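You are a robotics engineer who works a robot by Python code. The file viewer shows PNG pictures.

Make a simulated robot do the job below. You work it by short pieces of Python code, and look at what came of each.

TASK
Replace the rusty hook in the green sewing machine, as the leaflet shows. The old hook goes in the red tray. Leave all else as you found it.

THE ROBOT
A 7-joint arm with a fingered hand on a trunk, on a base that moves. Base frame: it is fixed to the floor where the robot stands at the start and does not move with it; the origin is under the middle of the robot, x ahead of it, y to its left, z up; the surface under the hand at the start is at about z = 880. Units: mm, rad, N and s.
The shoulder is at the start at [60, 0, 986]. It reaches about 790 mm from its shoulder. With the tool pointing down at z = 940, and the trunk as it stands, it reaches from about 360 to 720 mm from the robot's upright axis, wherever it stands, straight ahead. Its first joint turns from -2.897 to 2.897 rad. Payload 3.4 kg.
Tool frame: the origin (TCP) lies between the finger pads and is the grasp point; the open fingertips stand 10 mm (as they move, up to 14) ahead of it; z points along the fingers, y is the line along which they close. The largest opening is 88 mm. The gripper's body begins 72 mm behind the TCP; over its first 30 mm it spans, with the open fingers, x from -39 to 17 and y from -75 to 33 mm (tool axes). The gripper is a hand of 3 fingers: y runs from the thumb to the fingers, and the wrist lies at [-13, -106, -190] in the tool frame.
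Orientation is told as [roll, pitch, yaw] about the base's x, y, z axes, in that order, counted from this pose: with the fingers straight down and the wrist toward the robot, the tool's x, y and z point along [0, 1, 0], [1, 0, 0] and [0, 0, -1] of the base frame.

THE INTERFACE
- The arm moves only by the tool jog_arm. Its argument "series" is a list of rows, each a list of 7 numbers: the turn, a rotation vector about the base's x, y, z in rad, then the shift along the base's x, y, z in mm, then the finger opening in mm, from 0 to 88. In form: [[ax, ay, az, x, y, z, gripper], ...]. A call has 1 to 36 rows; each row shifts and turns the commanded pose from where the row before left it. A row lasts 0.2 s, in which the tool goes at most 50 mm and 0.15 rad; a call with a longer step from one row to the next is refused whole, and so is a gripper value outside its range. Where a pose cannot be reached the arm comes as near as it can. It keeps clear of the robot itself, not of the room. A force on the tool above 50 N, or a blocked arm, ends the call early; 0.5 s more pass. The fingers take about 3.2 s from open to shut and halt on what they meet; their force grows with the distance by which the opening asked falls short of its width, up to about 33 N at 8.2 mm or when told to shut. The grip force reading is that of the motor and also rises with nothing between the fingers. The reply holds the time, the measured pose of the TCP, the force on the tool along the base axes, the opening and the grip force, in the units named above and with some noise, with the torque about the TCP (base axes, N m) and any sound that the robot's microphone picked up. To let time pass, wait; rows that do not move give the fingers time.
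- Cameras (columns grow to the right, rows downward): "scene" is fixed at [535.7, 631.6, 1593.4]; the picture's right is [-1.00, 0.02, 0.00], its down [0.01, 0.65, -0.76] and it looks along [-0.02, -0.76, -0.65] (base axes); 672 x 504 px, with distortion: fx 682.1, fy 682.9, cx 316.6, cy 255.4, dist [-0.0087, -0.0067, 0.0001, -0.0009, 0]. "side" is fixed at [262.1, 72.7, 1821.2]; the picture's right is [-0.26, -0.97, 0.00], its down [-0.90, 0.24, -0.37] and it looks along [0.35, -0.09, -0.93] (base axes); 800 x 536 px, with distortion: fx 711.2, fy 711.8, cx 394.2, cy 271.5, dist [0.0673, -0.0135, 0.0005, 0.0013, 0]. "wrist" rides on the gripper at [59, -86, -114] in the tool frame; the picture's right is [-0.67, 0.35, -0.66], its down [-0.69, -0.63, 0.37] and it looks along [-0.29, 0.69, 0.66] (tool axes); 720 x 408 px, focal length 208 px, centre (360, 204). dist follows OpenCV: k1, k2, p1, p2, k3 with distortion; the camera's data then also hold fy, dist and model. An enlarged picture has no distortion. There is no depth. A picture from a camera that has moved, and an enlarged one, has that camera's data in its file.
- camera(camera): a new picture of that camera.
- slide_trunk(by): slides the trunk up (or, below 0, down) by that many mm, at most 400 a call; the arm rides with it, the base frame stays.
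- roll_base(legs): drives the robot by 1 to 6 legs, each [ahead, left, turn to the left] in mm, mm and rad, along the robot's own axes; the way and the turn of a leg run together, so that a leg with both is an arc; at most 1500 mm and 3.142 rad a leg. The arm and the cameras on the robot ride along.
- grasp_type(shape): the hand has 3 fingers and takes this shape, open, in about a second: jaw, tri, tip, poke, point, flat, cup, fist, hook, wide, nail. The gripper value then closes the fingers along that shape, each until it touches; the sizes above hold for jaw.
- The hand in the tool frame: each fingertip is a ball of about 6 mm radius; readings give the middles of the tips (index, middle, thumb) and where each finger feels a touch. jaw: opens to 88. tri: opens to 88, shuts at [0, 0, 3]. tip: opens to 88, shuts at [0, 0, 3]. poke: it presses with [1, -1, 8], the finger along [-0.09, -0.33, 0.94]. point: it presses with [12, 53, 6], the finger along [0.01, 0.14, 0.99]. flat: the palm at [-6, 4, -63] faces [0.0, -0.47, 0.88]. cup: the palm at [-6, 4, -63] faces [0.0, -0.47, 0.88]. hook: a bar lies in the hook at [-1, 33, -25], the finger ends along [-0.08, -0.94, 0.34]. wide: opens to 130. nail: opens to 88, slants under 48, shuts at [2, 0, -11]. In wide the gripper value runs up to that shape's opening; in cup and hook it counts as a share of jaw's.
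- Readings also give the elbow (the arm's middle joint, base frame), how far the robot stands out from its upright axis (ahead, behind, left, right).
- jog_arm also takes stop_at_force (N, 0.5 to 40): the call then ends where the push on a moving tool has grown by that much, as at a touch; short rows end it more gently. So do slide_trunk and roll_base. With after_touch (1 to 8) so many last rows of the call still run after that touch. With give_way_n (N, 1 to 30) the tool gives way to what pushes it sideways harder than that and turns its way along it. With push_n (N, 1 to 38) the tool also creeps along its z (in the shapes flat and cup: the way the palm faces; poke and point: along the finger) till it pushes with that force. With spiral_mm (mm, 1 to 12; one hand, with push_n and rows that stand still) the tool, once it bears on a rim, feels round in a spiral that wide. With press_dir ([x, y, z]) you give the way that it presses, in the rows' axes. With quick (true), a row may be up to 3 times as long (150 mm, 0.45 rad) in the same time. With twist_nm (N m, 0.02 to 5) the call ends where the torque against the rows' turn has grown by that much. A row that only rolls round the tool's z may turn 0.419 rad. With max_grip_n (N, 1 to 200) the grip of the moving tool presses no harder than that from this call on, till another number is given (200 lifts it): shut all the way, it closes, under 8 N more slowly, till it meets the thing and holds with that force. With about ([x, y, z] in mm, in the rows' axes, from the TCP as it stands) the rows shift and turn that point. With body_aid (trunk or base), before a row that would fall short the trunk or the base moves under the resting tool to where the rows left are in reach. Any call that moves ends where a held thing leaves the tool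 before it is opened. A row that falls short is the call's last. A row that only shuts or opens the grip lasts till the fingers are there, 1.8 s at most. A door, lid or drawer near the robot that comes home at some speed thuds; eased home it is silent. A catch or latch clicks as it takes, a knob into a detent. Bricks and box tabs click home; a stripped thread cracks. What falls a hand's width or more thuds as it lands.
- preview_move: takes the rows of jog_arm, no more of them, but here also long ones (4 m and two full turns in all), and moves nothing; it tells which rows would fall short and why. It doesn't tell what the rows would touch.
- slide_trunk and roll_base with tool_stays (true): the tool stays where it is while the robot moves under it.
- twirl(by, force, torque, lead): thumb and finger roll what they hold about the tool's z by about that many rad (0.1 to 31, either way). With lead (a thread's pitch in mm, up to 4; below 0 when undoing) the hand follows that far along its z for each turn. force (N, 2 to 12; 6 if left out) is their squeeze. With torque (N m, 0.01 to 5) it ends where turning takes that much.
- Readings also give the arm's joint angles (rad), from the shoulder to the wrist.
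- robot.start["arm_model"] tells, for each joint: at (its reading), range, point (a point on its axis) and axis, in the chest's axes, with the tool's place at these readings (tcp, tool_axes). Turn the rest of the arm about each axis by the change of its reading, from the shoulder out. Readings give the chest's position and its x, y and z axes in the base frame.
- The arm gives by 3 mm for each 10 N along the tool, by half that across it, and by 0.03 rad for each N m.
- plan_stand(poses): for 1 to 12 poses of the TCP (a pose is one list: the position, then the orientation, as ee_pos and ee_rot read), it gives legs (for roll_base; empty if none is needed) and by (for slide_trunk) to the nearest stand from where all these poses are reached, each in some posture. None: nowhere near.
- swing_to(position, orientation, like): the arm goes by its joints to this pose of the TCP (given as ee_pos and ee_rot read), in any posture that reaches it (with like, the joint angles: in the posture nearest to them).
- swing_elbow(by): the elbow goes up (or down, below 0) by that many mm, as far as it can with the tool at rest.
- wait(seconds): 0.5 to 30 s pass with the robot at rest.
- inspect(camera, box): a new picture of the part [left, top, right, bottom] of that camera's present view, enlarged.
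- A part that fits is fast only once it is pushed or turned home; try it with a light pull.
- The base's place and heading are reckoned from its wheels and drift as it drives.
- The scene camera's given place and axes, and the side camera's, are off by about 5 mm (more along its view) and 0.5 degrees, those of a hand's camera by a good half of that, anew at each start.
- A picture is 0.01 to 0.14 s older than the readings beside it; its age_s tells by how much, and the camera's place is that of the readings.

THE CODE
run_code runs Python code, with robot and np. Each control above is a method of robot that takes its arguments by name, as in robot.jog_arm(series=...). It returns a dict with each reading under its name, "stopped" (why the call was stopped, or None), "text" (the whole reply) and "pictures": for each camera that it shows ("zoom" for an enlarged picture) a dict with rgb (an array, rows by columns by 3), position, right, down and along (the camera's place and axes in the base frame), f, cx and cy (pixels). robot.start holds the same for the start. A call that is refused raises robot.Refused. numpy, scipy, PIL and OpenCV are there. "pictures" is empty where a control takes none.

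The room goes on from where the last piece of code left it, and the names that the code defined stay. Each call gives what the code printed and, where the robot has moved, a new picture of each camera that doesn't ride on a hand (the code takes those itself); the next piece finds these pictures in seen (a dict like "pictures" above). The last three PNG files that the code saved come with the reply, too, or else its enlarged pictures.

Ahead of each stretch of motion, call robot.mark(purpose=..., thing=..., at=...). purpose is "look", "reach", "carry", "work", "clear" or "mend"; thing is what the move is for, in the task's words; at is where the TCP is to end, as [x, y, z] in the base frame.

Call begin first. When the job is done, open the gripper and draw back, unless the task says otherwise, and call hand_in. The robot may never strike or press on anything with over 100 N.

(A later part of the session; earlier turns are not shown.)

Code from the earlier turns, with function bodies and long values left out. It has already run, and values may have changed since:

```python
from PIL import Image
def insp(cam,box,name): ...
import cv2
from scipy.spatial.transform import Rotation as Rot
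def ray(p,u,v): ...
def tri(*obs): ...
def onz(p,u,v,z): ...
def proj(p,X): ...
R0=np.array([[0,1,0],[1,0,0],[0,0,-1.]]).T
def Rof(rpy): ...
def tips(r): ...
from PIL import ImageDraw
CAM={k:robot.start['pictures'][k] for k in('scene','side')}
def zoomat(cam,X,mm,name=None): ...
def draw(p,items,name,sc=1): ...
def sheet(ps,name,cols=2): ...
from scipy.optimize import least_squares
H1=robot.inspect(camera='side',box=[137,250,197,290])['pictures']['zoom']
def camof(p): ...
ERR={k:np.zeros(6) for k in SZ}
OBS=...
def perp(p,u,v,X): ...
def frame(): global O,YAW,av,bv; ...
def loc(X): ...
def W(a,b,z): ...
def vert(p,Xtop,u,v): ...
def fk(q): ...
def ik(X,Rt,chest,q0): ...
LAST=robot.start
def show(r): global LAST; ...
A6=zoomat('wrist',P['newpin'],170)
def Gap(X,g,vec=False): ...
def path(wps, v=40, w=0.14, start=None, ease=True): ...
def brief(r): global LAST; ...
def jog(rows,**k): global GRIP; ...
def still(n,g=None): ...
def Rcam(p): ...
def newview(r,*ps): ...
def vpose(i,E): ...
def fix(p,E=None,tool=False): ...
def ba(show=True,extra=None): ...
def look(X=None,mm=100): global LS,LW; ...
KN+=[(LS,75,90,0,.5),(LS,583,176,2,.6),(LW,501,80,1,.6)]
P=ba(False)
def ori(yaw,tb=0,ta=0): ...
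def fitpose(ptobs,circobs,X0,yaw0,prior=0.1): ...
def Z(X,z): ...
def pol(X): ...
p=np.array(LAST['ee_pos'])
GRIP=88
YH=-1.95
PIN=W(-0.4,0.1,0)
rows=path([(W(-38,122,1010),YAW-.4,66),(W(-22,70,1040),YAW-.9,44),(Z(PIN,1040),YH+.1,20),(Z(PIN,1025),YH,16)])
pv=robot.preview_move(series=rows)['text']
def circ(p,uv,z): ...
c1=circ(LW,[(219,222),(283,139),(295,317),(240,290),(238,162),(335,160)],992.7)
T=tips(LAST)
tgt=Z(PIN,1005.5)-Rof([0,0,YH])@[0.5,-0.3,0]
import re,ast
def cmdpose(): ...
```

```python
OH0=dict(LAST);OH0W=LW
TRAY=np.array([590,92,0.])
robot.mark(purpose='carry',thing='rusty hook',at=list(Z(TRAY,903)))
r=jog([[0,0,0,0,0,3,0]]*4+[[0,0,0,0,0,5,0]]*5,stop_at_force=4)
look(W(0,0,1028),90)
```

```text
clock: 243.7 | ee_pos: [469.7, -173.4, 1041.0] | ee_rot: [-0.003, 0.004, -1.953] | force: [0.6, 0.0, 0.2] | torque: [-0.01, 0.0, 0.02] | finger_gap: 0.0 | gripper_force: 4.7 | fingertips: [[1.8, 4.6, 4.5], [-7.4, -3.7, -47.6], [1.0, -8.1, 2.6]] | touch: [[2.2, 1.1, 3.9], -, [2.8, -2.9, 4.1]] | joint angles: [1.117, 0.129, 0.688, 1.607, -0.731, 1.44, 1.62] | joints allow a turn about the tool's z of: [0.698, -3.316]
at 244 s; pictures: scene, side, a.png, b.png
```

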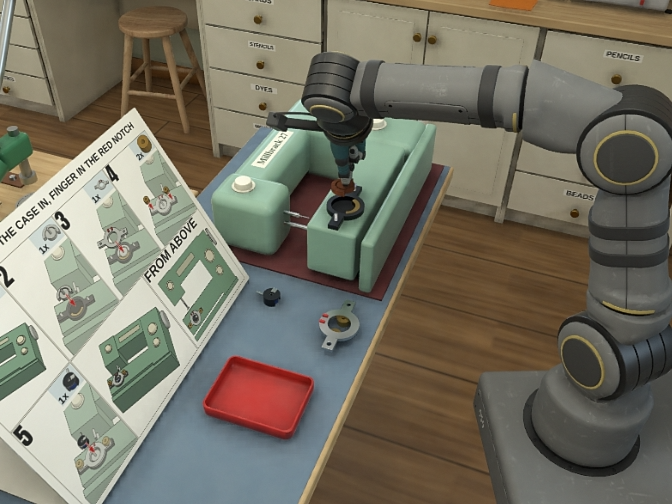

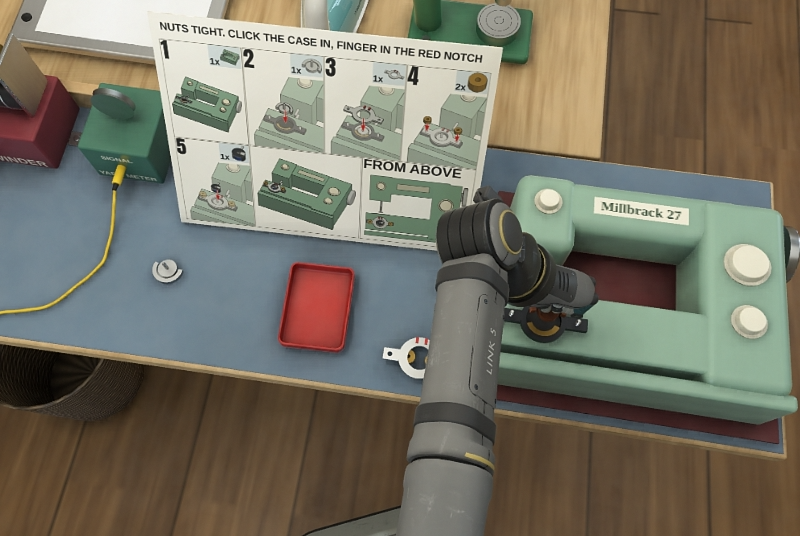

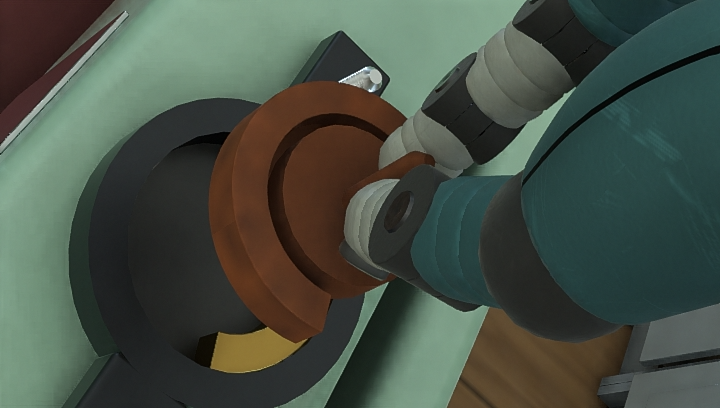

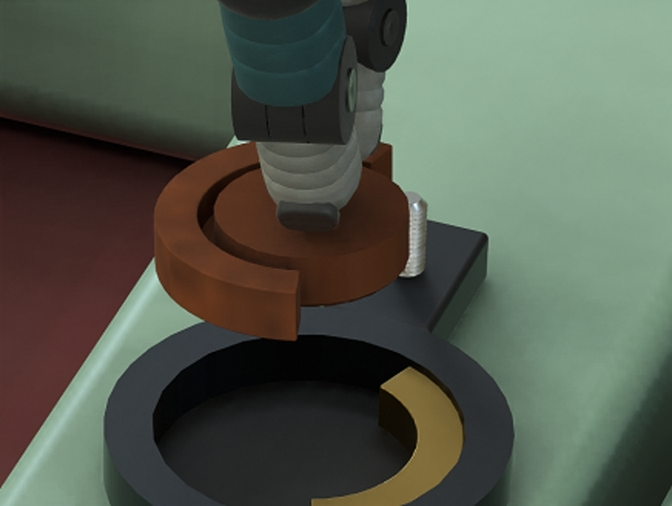

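```python
sd=fix(CAM['side']);TRAY=np.mean([onz(sd,u,v,896) for u,v in[(292,263),(355,268),(346,352),(277,346)]],0);print(TRAY,loc(TRAY))
def st(): return (cmdpose(),LAST['ee_rot'])
rows=path([(W(0,110,1042),-1.3,0),(W(0,240,985),-0.55,0),(Z(TRAY,945),-0.2,0),(Z(TRAY,909),-0.2,0)],v=32,w=.12,start=st())
pv=robot.preview_move(series=rows)['text'];print(len(rows),pv);assert pv.startswith('every')
r=jog(rows)
assert not r['stopped']
look(np.array(LAST['ee_pos'])-[0,0,12],90);Image.fromarray(LS['rgb']).save('c.png')
r=jog([[0,0,0,0,0,-1.5,0]]*9,stop_at_force=1.8)
look(np.array(LAST['ee_pos'])-[0,0,12],90)
```

```text
[591.31  93.09 896.  ] [  5.13 292.43 896.  ]
17 every row is in reach
fingertips at the last pose, as now bent (base frame): [[597.0, 93.0, 905.0], [587.0, 86.0, 956.0], [584.0, 96.0, 906.0]]
clock: 247.7 | ee_pos: [591.7, 92.9, 908.4] | ee_rot: [0.001, 0.0, -0.198] | force: [0.0, -0.4, -0.6] | torque: [-0.02, -0.01, 0.03] | finger_gap: 0.7 | gripper_force: 4.4 | fingertips: [[1.8, 4.6, 4.5], [-7.7, -2.1, -48.1], [-0.2, -6.5, 1.7]] | touch: [[2.3, 1.0, 3.7], -, [1.8, -2.8, 3.5]] | joint angles: [0.728, 0.035, 0.728, 2.142, -0.394, 0.361, 0.522] | joints allow a turn about the tool's z of: [0.0, 0.0]

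clock: 249.3 | ee_pos: [592.0, 93.0, 903.4] | ee_rot: [0.003, 0.0, -0.198] | force: [-0.4, -1.0, 0.3] | torque: [-0.01, 0.0, -0.02] | finger_gap: 0.8 | gripper_force: 4.8 | fingertips: [[1.5, 3.0, 3.7], [-7.7, -2.1, -48.1], [0.2, -6.8, 1.7]] | joint angles: [0.717, 0.052, 0.721, 2.147, -0.445, 0.349, 0.569] | joints allow a turn about the tool's z of: [0.0, 0.0] | stopped in row 6: the force on the tool changed by as much as was asked; the commanded pose now lies on the row's line, as far along as the tool got
at 249 s; pictures: scene, side, c.png, a.png, b.png
```

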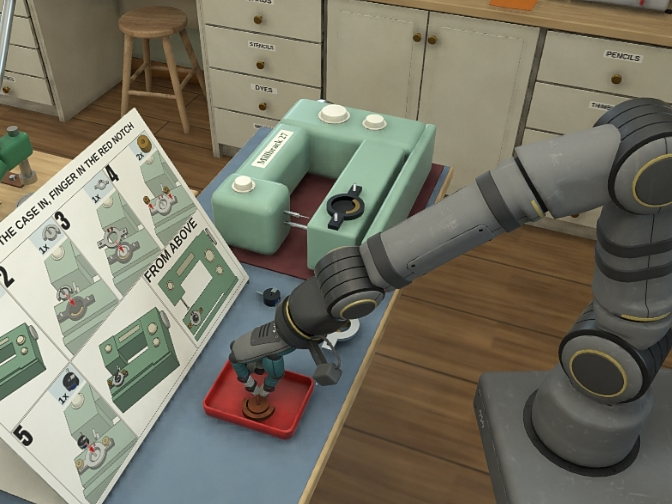

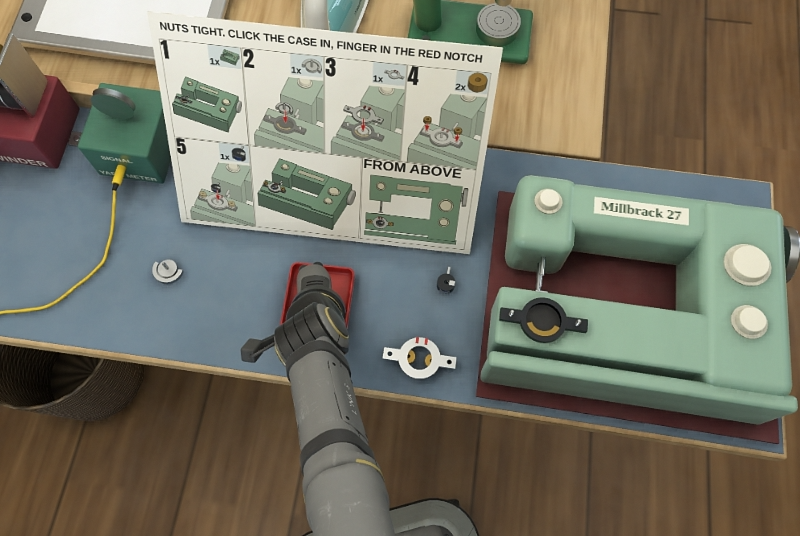

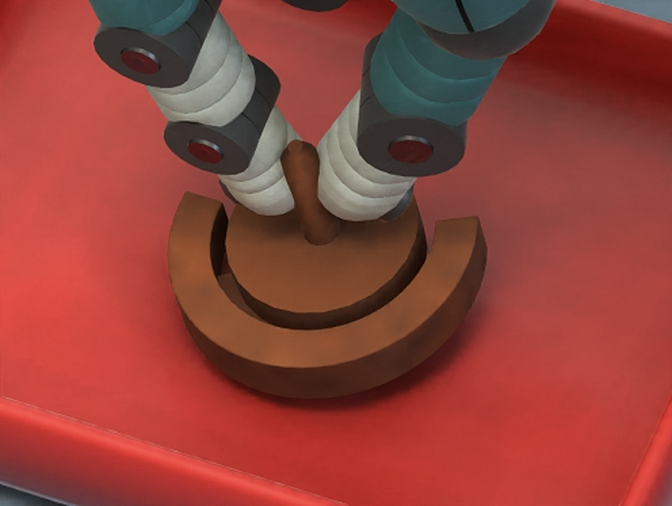

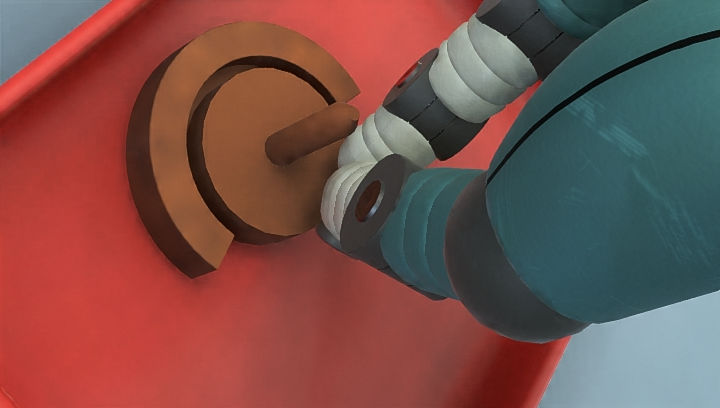

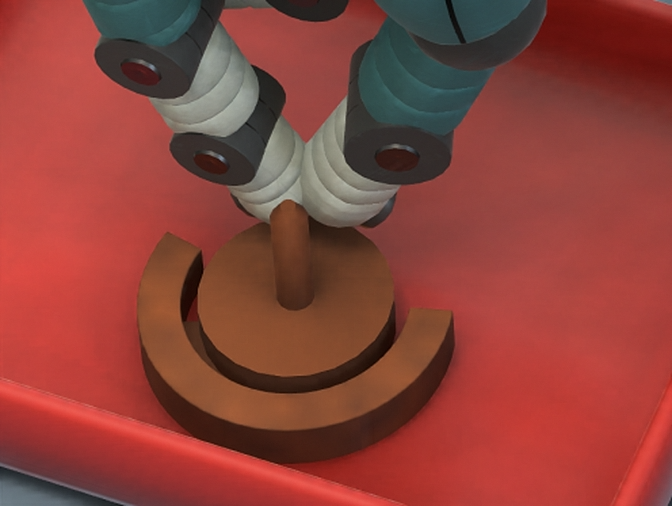

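```python
RACE_S=zoomat('side',W(0,0,995),75)
robot.mark(purpose='clear',thing='rusty hook',at=list(Z(TRAY,950)))
r=jog([[0,0,0,0,0,12,0],[0,0,0,0,0,22,0],[0,0,0,0,0,12,6]])
h=fix(H1);NP=onz(h,346,175,906.2);e=[onz(h,u,v,887.8) for u,v in[(246,152),(286,179),(599,264),(548,259)]]
d=(e[0]+e[1]-e[2]-e[3]);MID=np.arctan2(d[1],d[0])+np.pi/2;print(NP,P['newpin'],MID)
YP=YH+(MID-YAW);print(YP)
robot.mark(purpose='reach',thing='new hook',at=list(Z(NP,897)))
r=brief(robot.grasp_type(shape='tri'));GRIP=88
rows=path([(Z(0.25*TRAY+0.75*NP,955),YP-.25,34),(Z(NP,940),YP,20),(Z(NP,922),YP,16)],start=st())
pv=robot.preview_move(series=rows)['text'];print(len(rows),pv);assert pv.startswith('every')
r=jog(rows+still(1,16))
def look2(X,mm=90,other='side'):
    global LW,LS
    LW=zoomat('wrist',X,mm*1.2,'a.png');LS=zoomat(other,X,mm,'b.png');newview(LAST,LW,LS)
look2(Z(NP,900))
```

```text
clock: 250.6 | ee_pos: [593.8, 93.2, 950.8] | ee_rot: [0.003, 0.0, -0.2] | force: [-0.3, -1.1, -0.9] | torque: [0.02, 0.0, 0.02] | finger_gap: 6.2 | gripper_force: 0.2 | fingertips: [[0.5, 8.2, 3.2], [-7.4, -2.6, -38.8], [0.4, -8.9, 2.2]] | joint angles: [0.733, -0.045, 0.714, 2.065, -0.178, 0.482, 0.323] | joints allow a turn about the tool's z of: [0.0, 0.0]

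[703.17 286.92 906.2 ] [702.68 286.85 906.88] 2.576883319167867
1.0290784646619462
clock: 251.5 | ee_pos: [593.9, 93.2, 950.8] | ee_rot: [0.003, 0.0, -0.2] | force: [0.5, 0.3, 0.5] | torque: [0.02, 0.0, 0.02] | finger_gap: 77.5 | gripper_force: 0.1 | fingertips: [[5.9, 48.7, 1.7], [-8.9, 43.0, 4.4], [0.3, -49.2, 0.7]] | joint angles: [0.733, -0.045, 0.714, 2.065, -0.178, 0.482, 0.325]

12 every row is in reach
fingertips at the last pose, as now bent (base frame): [[721.0, 333.0, 920.0], [734.0, 325.0, 918.0], [676.0, 244.0, 921.0]]
clock: 255.8 | ee_pos: [701.7, 286.6, 921.4] | ee_rot: [-0.007, -0.001, 1.03] | force: [-0.4, 0.5, 0.2] | torque: [0.03, 0.04, 0.0] | finger_gap: 13.7 | gripper_force: 0.0 | fingertips: [[8.0, 14.3, 2.8], [-6.8, 14.4, 4.8], [0.7, -15.2, 2.8]] | joint angles: [0.325, 0.829, 0.867, 1.196, -0.188, 0.843, -0.742] | joints allow a turn about the tool's z of: [2.094, -0.524]
at 256 s; pictures: scene, side, a.png, b.png
```

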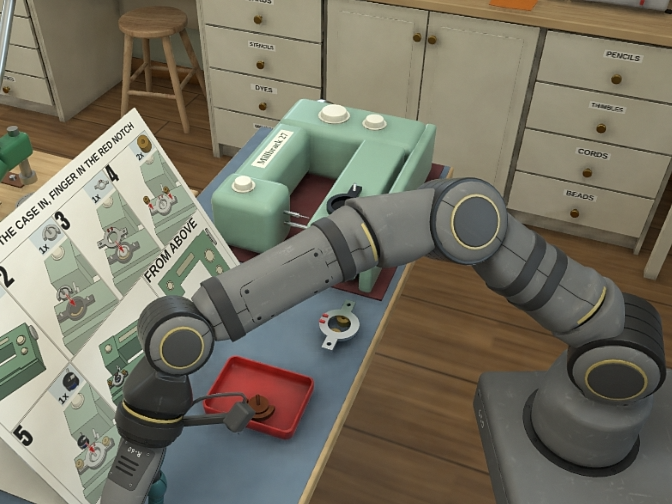

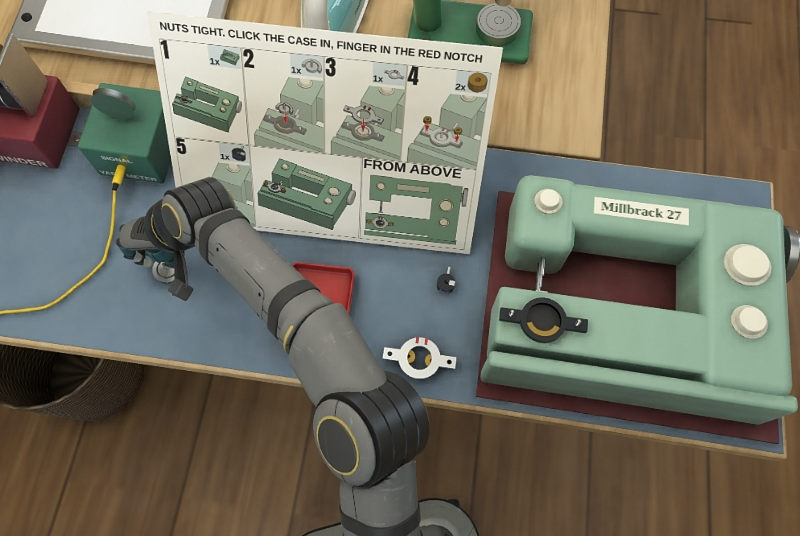

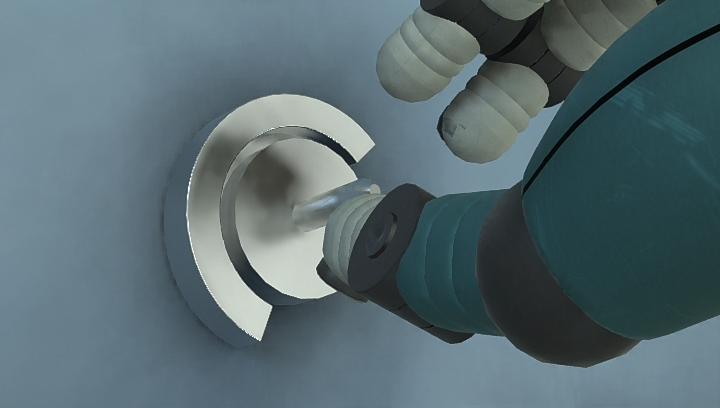

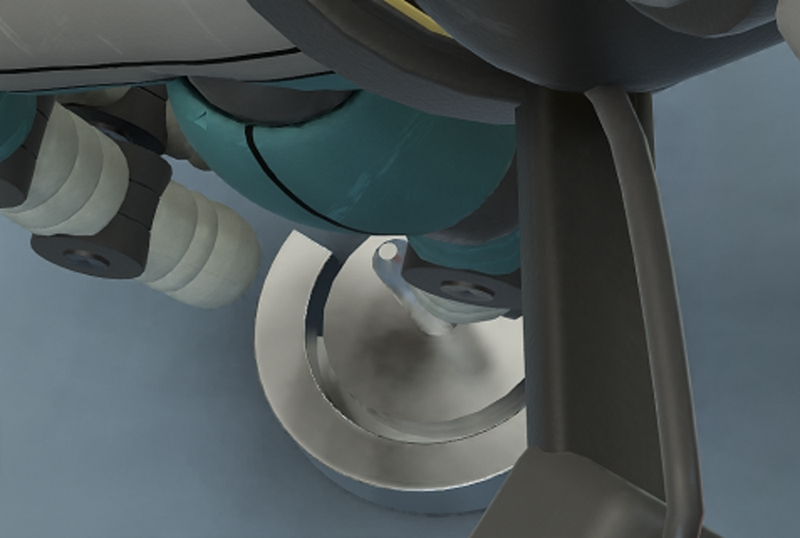

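```python
OBS['newpin'].append((LW,375,189))
OBS['eAo']=[(H1,246,152),(LW,375,144)];OBS['eAi']=[(H1,286,179),(LW,356,164)];OBS['eBo']=[(H1,599,264),(LW,261,341),(A6,389,348)];OBS['eBi']=[(H1,548,259),(LW,272,306)]
KN+=[(LS,213,262,0,.6),(LW,408,70,0,.6),(LW,474,128,1,.6)]
def ex(P):
    z=np.array([P[n][2] for n in('eAo','eAi','eBo','eBi')]);return list((z-z.mean())/0.1)
P=ba(False,ex);frame();print(O,YAW,ERR['V'][LW['view']],ERR['wrist'])
for n in('eAo','eAi','eBo','eBi'): d=P[n]-P['newpin'];print(n,P[n],np.hypot(*d[:2]),np.degrees(np.arctan2(d[1],d[0])))
print(P['newpin'],P['mat'],[(n,loc(P[n])) for n in('pf','pn','sL','sR','pin')])
ZD=P['eAo'][2]
c1=circ(LW,[(234,205),(295,138),(300,298),(250,158),(250,262)],ZD);c2=circ(LW,[(187,208),(285,94),(375,144),(261,341),(210,133),(208,288)],ZD)
c3=circ(H1,[(246,152),(599,264),(380,433),(204,260),(250,377),(530,372)],ZD)
```

```text
[ 472.3  -174.07 1010.65] -0.40412212422732485 [-0.1   0.16 -0.01  0.22 -0.    0.07] [ 1.62 -1.77 -6.75 -5.8   1.58  3.88]
eAo [718.9  300.5  887.14] 20.83801808849214 44.1042503485084
eAi [714.78 296.55 887.13] 15.13209708719284 44.220808412509335
eBo [696.92 266.16 887.14] 21.038589676548114 -109.46451275284328
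eBi [698.76 271.34 887.13] 15.539718232184354 -109.45592291564735
[703.93 285.99 906.88] [420.58 -84.31 881.22] [('pf', array([  7.35,  48.91, 997.43])), ('pn', array([ -8.21,  48.71, 997.43])), ('sL', array([   0.23,   40.05, 1004.09])), ('sR', array([   0.08,  -40.26, 1004.53])), ('pin', array([  -0.07,   -0.42, 1011.17]))]
circle [704.29 286.13  13.09] [-0.01 -0.12  0.11  0.19 -0.17]
circle [704.07 285.84  20.92] [-0.01 -0.08  0.02  0.05  0.11 -0.09]
circle [704.12 285.77  20.79] [ 0.    0.07  0.26  0.05 -0.19 -0.2 ]
at 256 s; pictures: none, as the robot has not moved
```

```python
NP=np.array([704.1,285.9,ZD]);MID=np.radians(44.15+103.2)
tgt=Z(NP,900)-Rof([0,0,YP])@[0.6,0.3,0];print(tgt,cmdpose(),LAST['ee_pos'])
rows=path([(Z(tgt,916),YP,16),(tgt,YP,13)],v=8,start=st())+[[0,0,0,0,0,-1,13]]*3
r=jog(rows,stop_at_force=1.8)
look2(Z(NP,892))
```

```text
[704.46 285.33 900.  ] [701.87 286.29 922.13] [701.7, 286.6, 921.4]
clock: 258.1 | ee_pos: [703.7, 286.8, 898.7] | ee_rot: [-0.001, 0.008, 1.029] | force: [-0.2, -0.3, 0.6] | torque: [-0.03, 0.03, 0.0] | finger_gap: 11.8 | gripper_force: 0.1 | fingertips: [[6.8, 12.8, 2.9], [-7.0, 13.1, 4.5], [0.0, -12.6, 3.1]] | touch: [-, -, [2.9, -16.4, 10.4]] | joint angles: [0.333, 0.888, 0.89, 1.203, -0.244, 0.813, -0.731] | joints allow a turn about the tool's z of: [2.269, -0.524] | stopped in row 7: the force on the tool changed by as much as was asked; the commanded pose now lies on the row's line, as far along as the tool got
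at 258 s; pictures: scene, side, a.png, b.png
```

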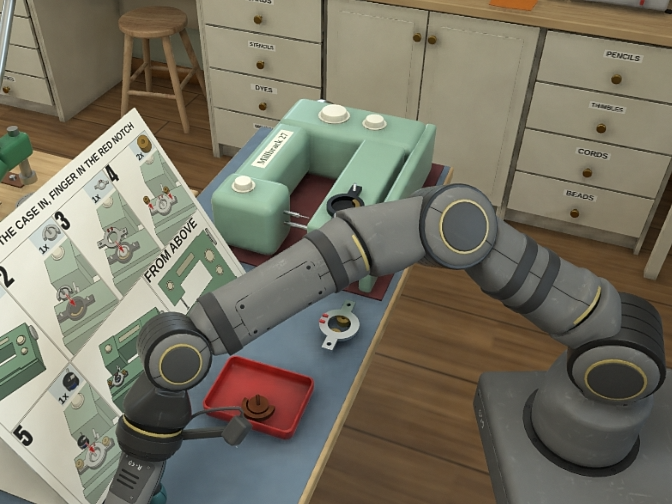

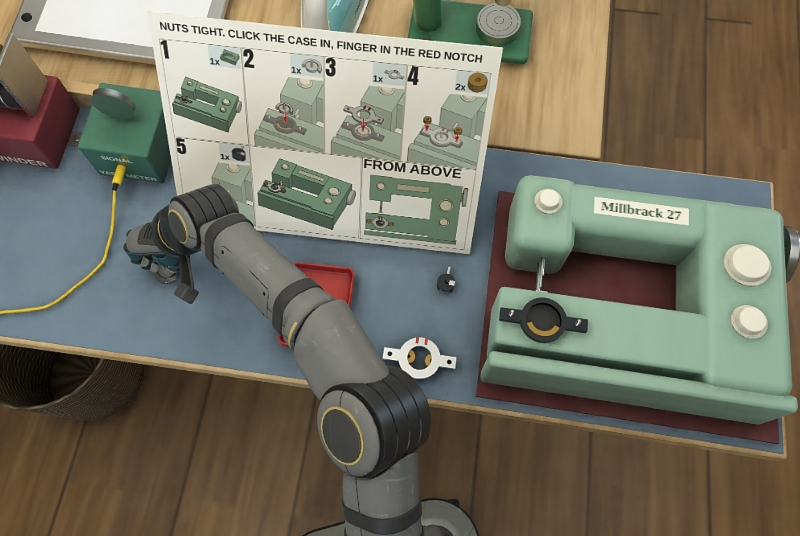

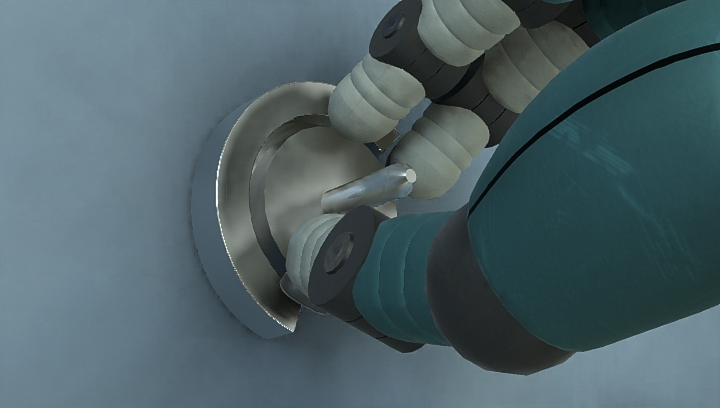

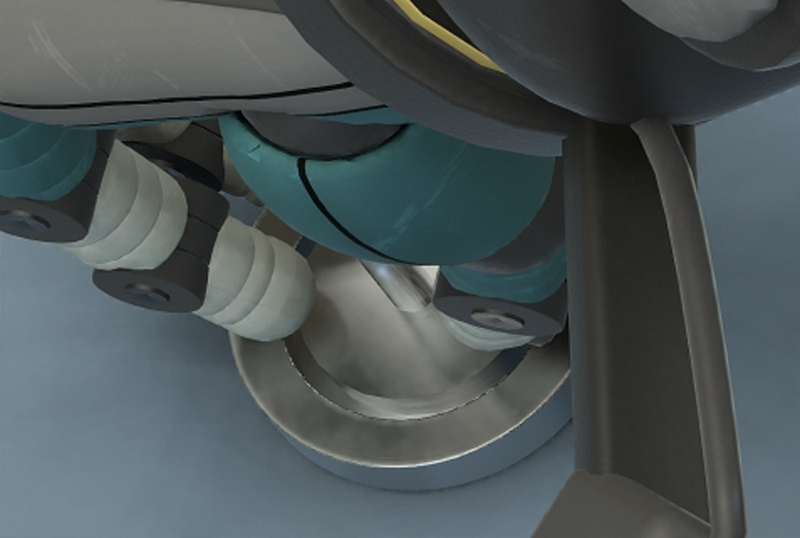

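```python
r=jog([[0,0,0,0.2,-0.5,0.6,12]]+still(3,0),max_grip_n=12)
look2(Z(NP,892))
```

```text
clock: 259.9 | ee_pos: [703.7, 286.3, 899.1] | ee_rot: [0.001, 0.006, 1.032] | force: [-0.2, -0.3, -0.4] | mean force: [0.14, -0.18, 0.41] | torque: [0.0, 0.02, 0.02] | finger_gap: 1.3 | gripper_force: 8.3 | fingertips: [[6.2, 1.8, 2.0], [-6.0, 1.8, 1.9], [1.2, -0.9, 0.6]] | joint angles: [0.335, 0.887, 0.89, 1.204, -0.243, 0.813, -0.733] | joints allow a turn about the tool's z of: [2.269, -0.524]
at 260 s; pictures: scene, side, a.png, b.png
```

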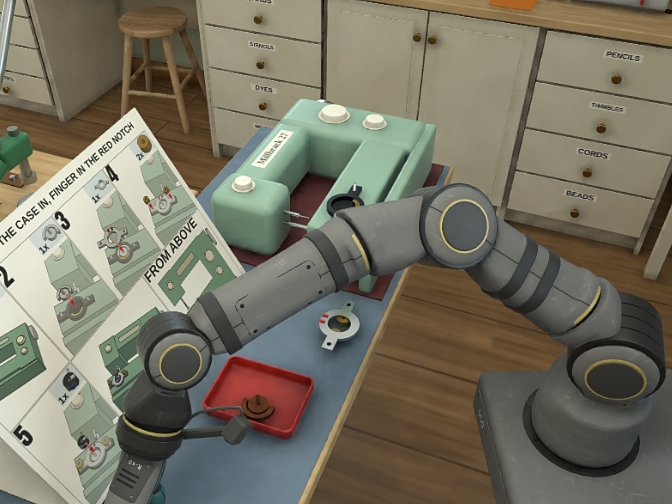

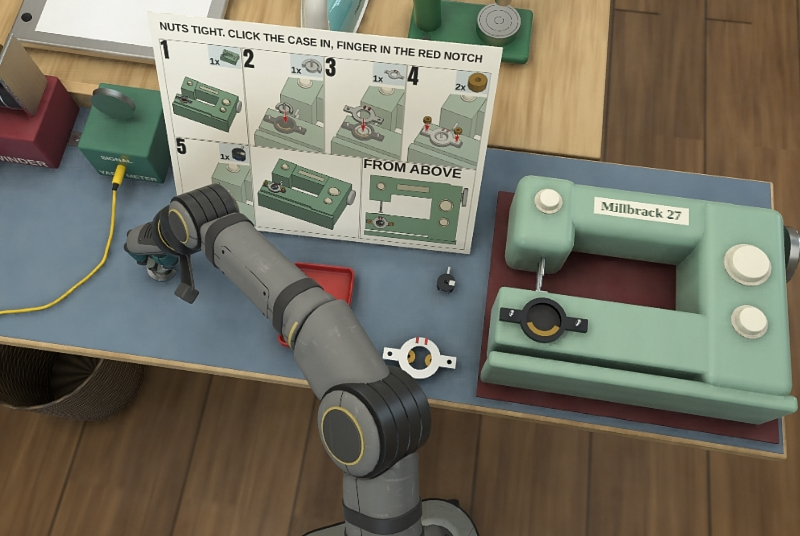

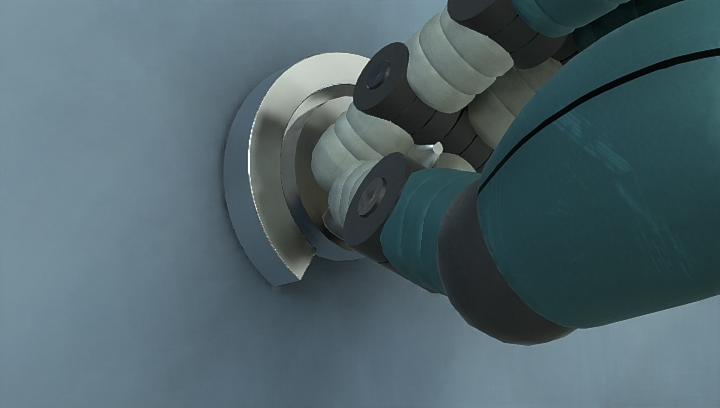

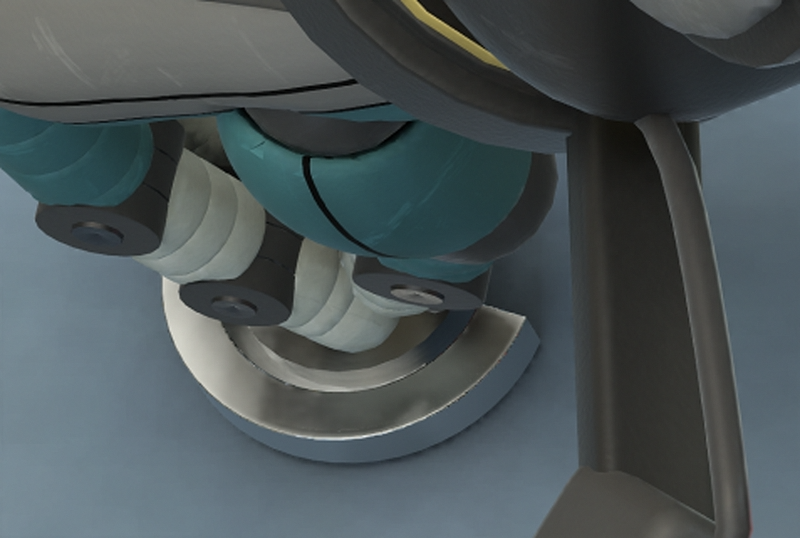

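```python
ha=np.radians(103.2)
def E_(r,s,z=0): return (r*np.cos(ha),s*r*np.sin(ha),z)
# hook frame: x toward the crescent's middle; end A at -103 deg, end B at +103 deg
LWz=zoomat('wrist',Z(NP,895)+[4,6,0],60,'a.png');LWz['view']=LW['view']
HX,HR=fitpose([(LW,300,279,E_(20.9,1)),(LW,315,251,E_(15.3,1)),(LW,437,148,(0,0,19.7)),(LS,526,317,E_(20.9,1)),(LS,481,307,E_(15.3,1))],
 [(LW,248,150,20.9,0),(LW,330,53,20.9,0),(LW,275,85,20.9,0),(LW,265,230,20.9,0),(LS,335,439,20.9,0),(LS,163,290,20.9,0),(LS,220,395,20.9,0)],NP,MID)
print(Rof(LAST['ee_rot']).T@(HX-LAST['ee_pos']),MID-YAW);print(LAST['text'])
```

```text
pos [707.09 291.69 891.15] loc [ 32.73 520.57 891.15] yaw-YAW 2.749 tilt about a 0.039, b -0.024 res [ 0.02  0.67  0.39  0.42  0.18  0.08 -0.49  0.52 -0.62 -0.04  0.09  0.51
  0.06 -0.35 -0.16 -0.15 -0.56]
[-0.15  6.41  7.91] 2.9758647770409694
clock: 259.9
ee_pos: [703.7, 286.3, 899.1]
ee_rot: [0.001, 0.006, 1.032]
force: [-0.2, -0.3, -0.4]
mean force: [0.14, -0.18, 0.41]
torque: [0.0, 0.02, 0.02]
finger_gap: 1.3
gripper_force: 8.3
shape: tri
fingertips: [[6.2, 1.8, 2.0], [-6.0, 1.8, 1.9], [1.2, -0.9, 0.6]]
joint angles: [0.335, 0.887, 0.89, 1.204, -0.243, 0.813, -0.733]
elbow: [380.1, 59.1, 1134.6]
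joints allow a turn about the tool's z of: [2.269, -0.524]
trunk travel left (down, up): [-459.0, 131.0]
robot x, y, heading: [108.1, 103.7, 0.003]
stands out: [630.0, 264.0, 276.0, 277.0]
chest position: [108.3, 103.7, 985.8]
chest axes: [[1.0, 0.0018, -0.0001], [-0.0018, 1.0, -0.0006], [0.0001, 0.0006, 1.0]]
at 260 s; pictures: a.png
```

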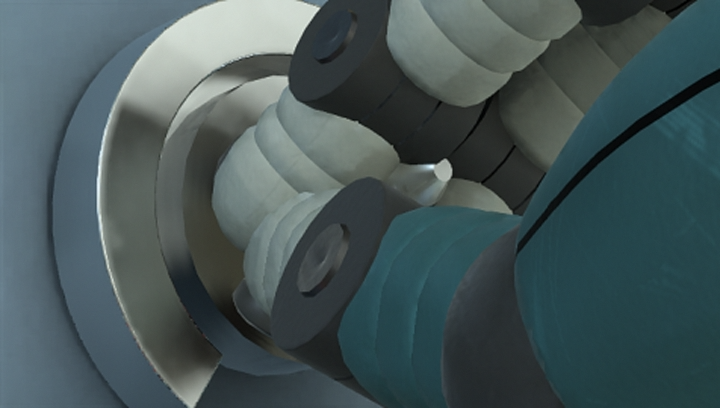

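```python
robot.mark(purpose='carry',thing='new hook',at=list(W(0,0,1001)))
r=jog([[0,0,0,0,0,3,0],[0,0,0,0,0,6,0],[0,0,0,0,0,5,0]]+still(2,0))
look2(Z(NP,905)+[3,5,0])
```

```text
clock: 261.5 | ee_pos: [703.1, 285.7, 912.3] | ee_rot: [0.001, 0.006, 1.032] | force: [-0.3, 0.0, -0.8] | mean force: [-0.1, 0.05, -0.1] | torque: [0.0, -0.01, 0.01] | finger_gap: 0.0 | gripper_force: 5.6 | fingertips: [[6.9, 1.8, 2.3], [-6.0, 1.8, 1.9], [2.5, -2.3, 0.6]] | joint angles: [0.332, 0.869, 0.895, 1.18, -0.236, 0.848, -0.728] | joints allow a turn about the tool's z of: [2.094, -0.524]
at 262 s; pictures: scene, side, a.png, b.png
```

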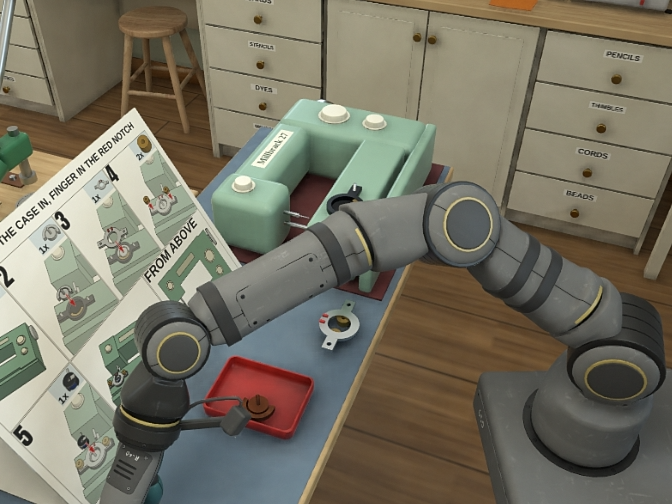

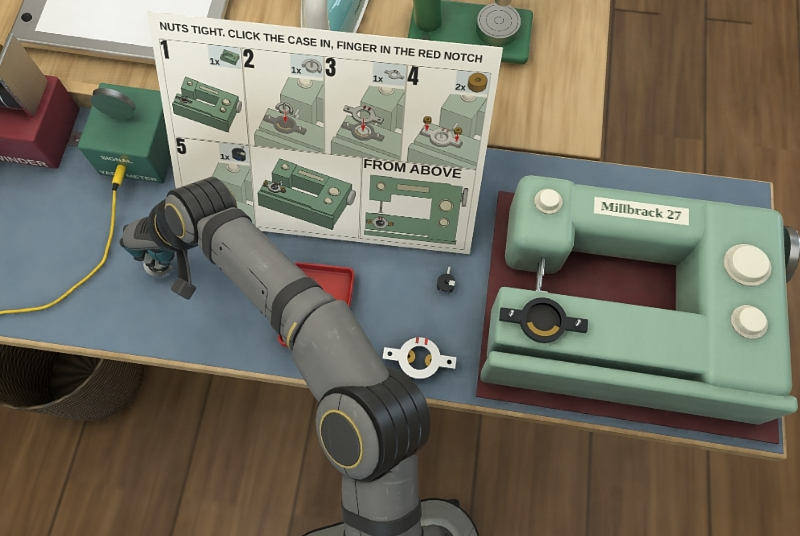

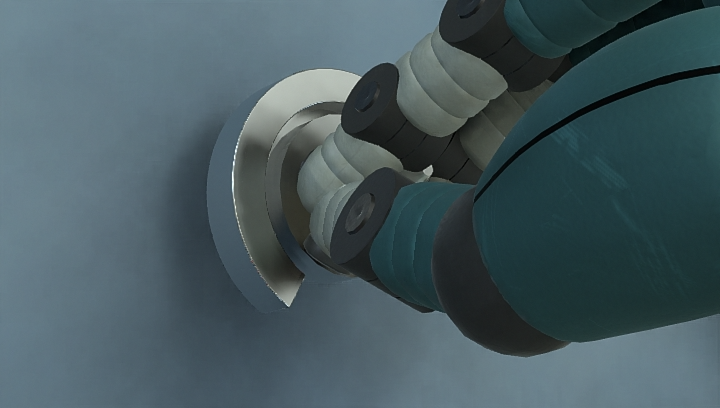

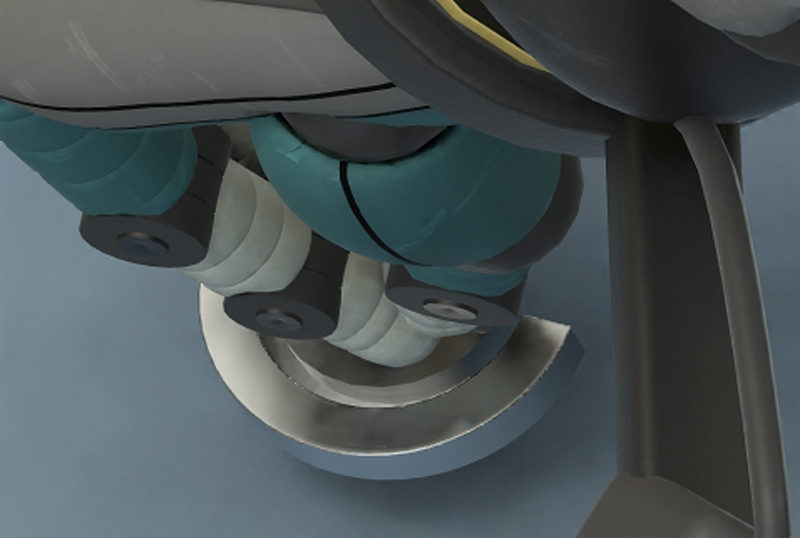

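```python
def intool(X,R):
    Rt=Rof(LAST['ee_rot']);t=Rt.T@(X-LAST['ee_pos']);Q=Rt.T@R;print('in tool',t,'axis',Q[:,2],'xdir',np.degrees(np.arctan2(Q[1,0],Q[0,0])));return t,Q
HX,HR=fitpose([(LW,289,306,E_(20.9,1)),(LW,305,277,E_(15.3,1)),(LW,428,170,(0,0,19.7)),(LS,570,326,E_(20.9,1)),(LS,524,315,E_(15.3,1))],
 [(LW,232,180,20.9,0),(LW,322,69,20.9,0),(LW,260,102,20.9,0),(LW,251,256,20.9,0),(LS,375,454,20.9,0),(LS,199,300,20.9,0),(LS,255,410,20.9,0)],NP,MID)
Ht,HQ=intool(HX,HR)
def handfor(t,Q,X,yaw):
    Rt=Rot.from_euler('z',yaw).as_matrix()@Q.T;return X-Rt@t,Rot.from_matrix(Rt@R0.T).as_euler('xyz')
print(handfor(Ht,HQ,W(-0.4,0,992.7),YAW))
Image.fromarray(RACE_S['rgb']).save('a.png')
```

```text
pos [709.09 293.24 900.14] loc [ 33.97 522.78 900.14] yaw-YAW 2.829 tilt about a 0.068, b 0.008 res [ 0.49  0.4   0.45  0.03 -0.27  0.32 -0.14  0.48 -0.38  0.38  0.41  0.57
  0.39  0.01 -0.5  -0.13 -0.65]
in tool [-1.29  9.62 12.1 ] axis [-0.02 -0.07 -1.  ] xdir 10.119575120818821
(array([ 475.34, -165.75, 1005.44]), array([-0.02,  0.07, -1.8 ]))
at 262 s; pictures: a.png
```

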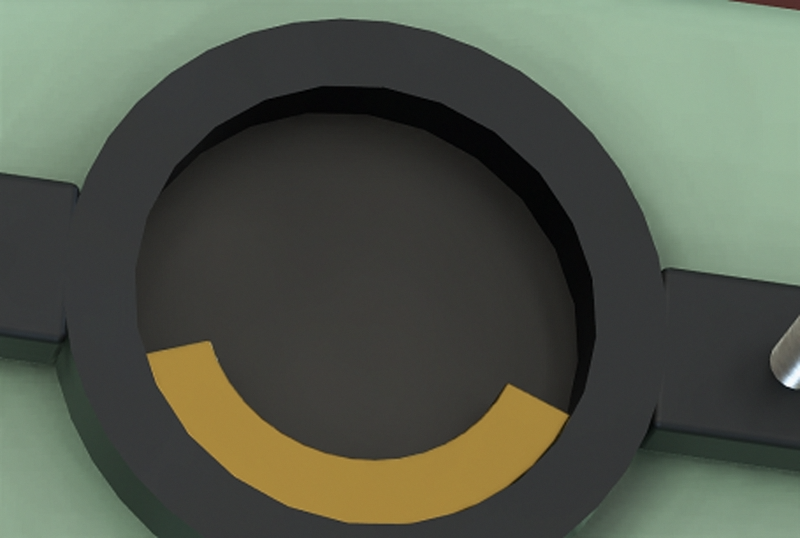

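```python
def warp_to(p,q):
    Kp=np.array([[p['f'],0,p['cx']],[0,p['f'],p['cy']],[0,0,1]]);Kq=np.array([[q['f'],0,q['cx']],[0,q['f'],q['cy']],[0,0,1]])
    return cv2.warpPerspective(p['rgb'],Kq@np.linalg.inv(Kp),q['rgb'].shape[1::-1],flags=cv2.INTER_CUBIC)
def samebox(q):
    s=207.7/q['f'];l=360-q['cx']*s;t=204-q['cy']*s
    p=robot.inspect(camera='wrist',box=[round(l),round(t),round(l+720*s),round(t+408*s)])['pictures']['zoom'];return p
n=samebox(LWz);n2=dict(n);n2['rgb']=warp_to(n,LWz)
mix=dict(n);mix['rgb']=np.dstack([LWz['rgb'][...,1],n2['rgb'][...,1],n2['rgb'][...,1]])
sheet([LWz,n2,mix],'a.png')
```

```text
at 262 s; pictures: a.png
```

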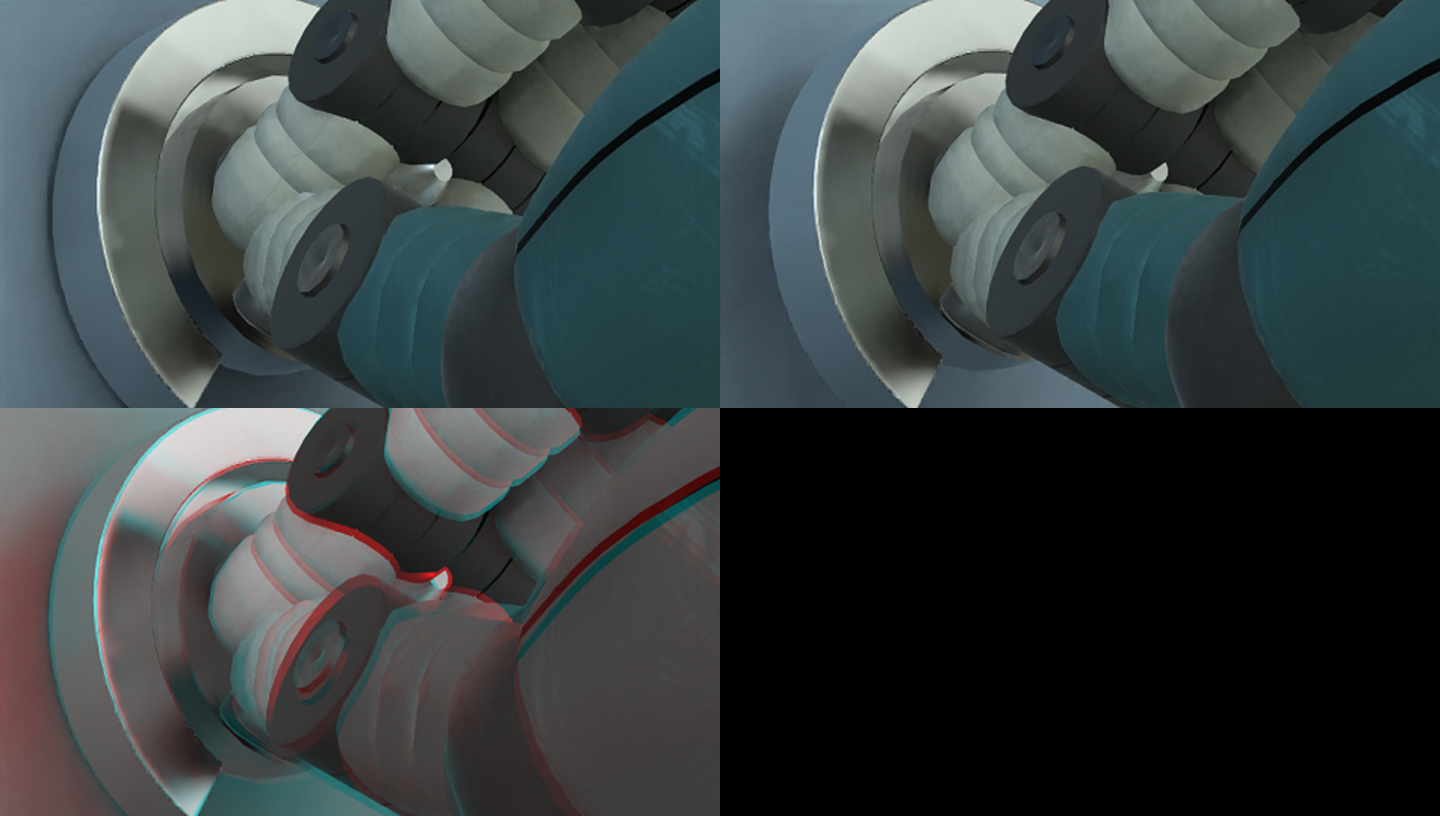

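```python
from scipy.ndimage import map_coordinates,gaussian_filter
def arc(r,z,a0,a1,n=30,c=(0,0)):
    t=np.radians(np.linspace(a0,a1,n));return np.c_[c[0]+r*np.cos(t),c[1]+r*np.sin(t),np.full(n,z)]
def seg(a,b,n=6): return np.linspace(np.array(a,float),np.array(b,float),n)
def projN(q,X):
    d=X-q['position'];z=d@q['along'];return np.c_[q['cx']+q['f']*(d@q['right'])/z,q['cy']+q['f']*(d@q['down'])/z]
def overlay(p,curves,X,R,name,sc=2):
    im=Image.fromarray(p['rgb']);im=im.resize((im.width*sc,im.height*sc),Image.BICUBIC);d=ImageDraw.Draw(im);q=fix(p)
    for c in curves:
        for u,v in (projN(q,X+c@R.T)+0.25)*sc: d.ellipse([u-1,v-1,u+1,v+1],fill=(255,0,255))
    im.save(name)
def edgefit(views,X,R,ptobs=(),win=7,it=4):
    gs=[(fix(p),gaussian_filter(p['rgb'].astype(float),(0.8,0.8,0)),cs) for p,cs in views];fp=[(fix(p),u,v,np.array(m,float)) for p,u,v,m in ptobs]
    for k in range(it):
        M=[];w=win if k<2 else 3
        for q,g,cs in gs:
            for c in cs:
                uv=projN(q,X+c@R.T);t=np.gradient(uv,axis=0);t/=np.linalg.norm(t,axis=1)[:,None];nn=np.c_[-t[:,1],t[:,0]];s=np.arange(-w,w+.01,.25)
                S=uv[:,None]+s[None,:,None]*nn[:,None];I=np.stack([map_coordinates(g[...,j],[S[...,1],S[...,0]],order=1,mode='nearest') for j in range(3)],-1)
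                G=np.linalg.norm(gaussian_filter(np.gradient(I,axis=1),(0,2,0)),axis=2);j=G.argmax(1);ok=(j>0)&(j<len(s)-1)&(G.max(1)>0.6)
                M.append((q,c[ok],S[np.arange(len(c)),j][ok],nn[ok],((X-q['position'])@q['along'])/q['f']))
        def f(x):
            R2=Rot.from_rotvec(x[3:]).as_matrix()@R
            return np.concatenate([((projN(q,X+x[:3]+c@R2.T)-e)*nn).sum(1)*sc for q,c,e,nn,sc in M]+[2*perp(q,u,v,X+x[:3]+R2@m) for q,u,v,m in fp]+[x*1e-3])
        s=least_squares(f,np.zeros(6),loss='soft_l1',f_scale=.12);X=X+s.x[:3];R=Rot.from_rotvec(s.x[3:]).as_matrix()@R
    tl=np.cross([0,0,1],R[:,2]);print('pos',X,'loc',loc(X),'yaw-YAW %.3f'%(np.arctan2(R[1,0],R[0,0])-YAW),'tilt about a %.3f b %.3f'%(tl@av,tl@bv),'med res %.2f'%np.median(abs(s.fun)),len(s.fun))
    return X,R
HOOK=[arc(20.9,0,-103.2,103.2,50),arc(15.3,0,-103.2,103.2,40),arc(13.05,0,0,360,50),arc(20.9,-6.9,-103.2,103.2,50),seg(E_(20.9,1),E_(15.3,1)),seg(E_(20.9,-1),E_(15.3,-1)),arc(1,19.7,0,360,8),arc(2.6,0,0,360,12)]
Q1=zoomat('wrist',HX,85);Q1['view']=LW['view']
X2,R2=edgefit([(Q1,[arc(20.9,0,-85,98,50),arc(15.3,0,-80,95,40),arc(20.9,-6.9,-20,90,30),seg(E_(20.2,1),E_(16,1))])],HX,HR,[(LW,428,170,(0,0,19.7))])
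intool(X2,R2);overlay(Q1,HOOK,X2,R2,'a.png');overlay(LS,HOOK,X2,R2,'b.png')
```

```text
pos [706.49 292.55 902.65] loc [ 31.85 521.13 902.65] yaw-YAW 2.826 tilt about a 0.051 b 0.044 med res 0.06 118
in tool [0.59 7.68 9.6 ] axis [-0.05 -0.05 -1.  ] xdir 10.362334549279305
at 262 s; pictures: a.png, b.png
```

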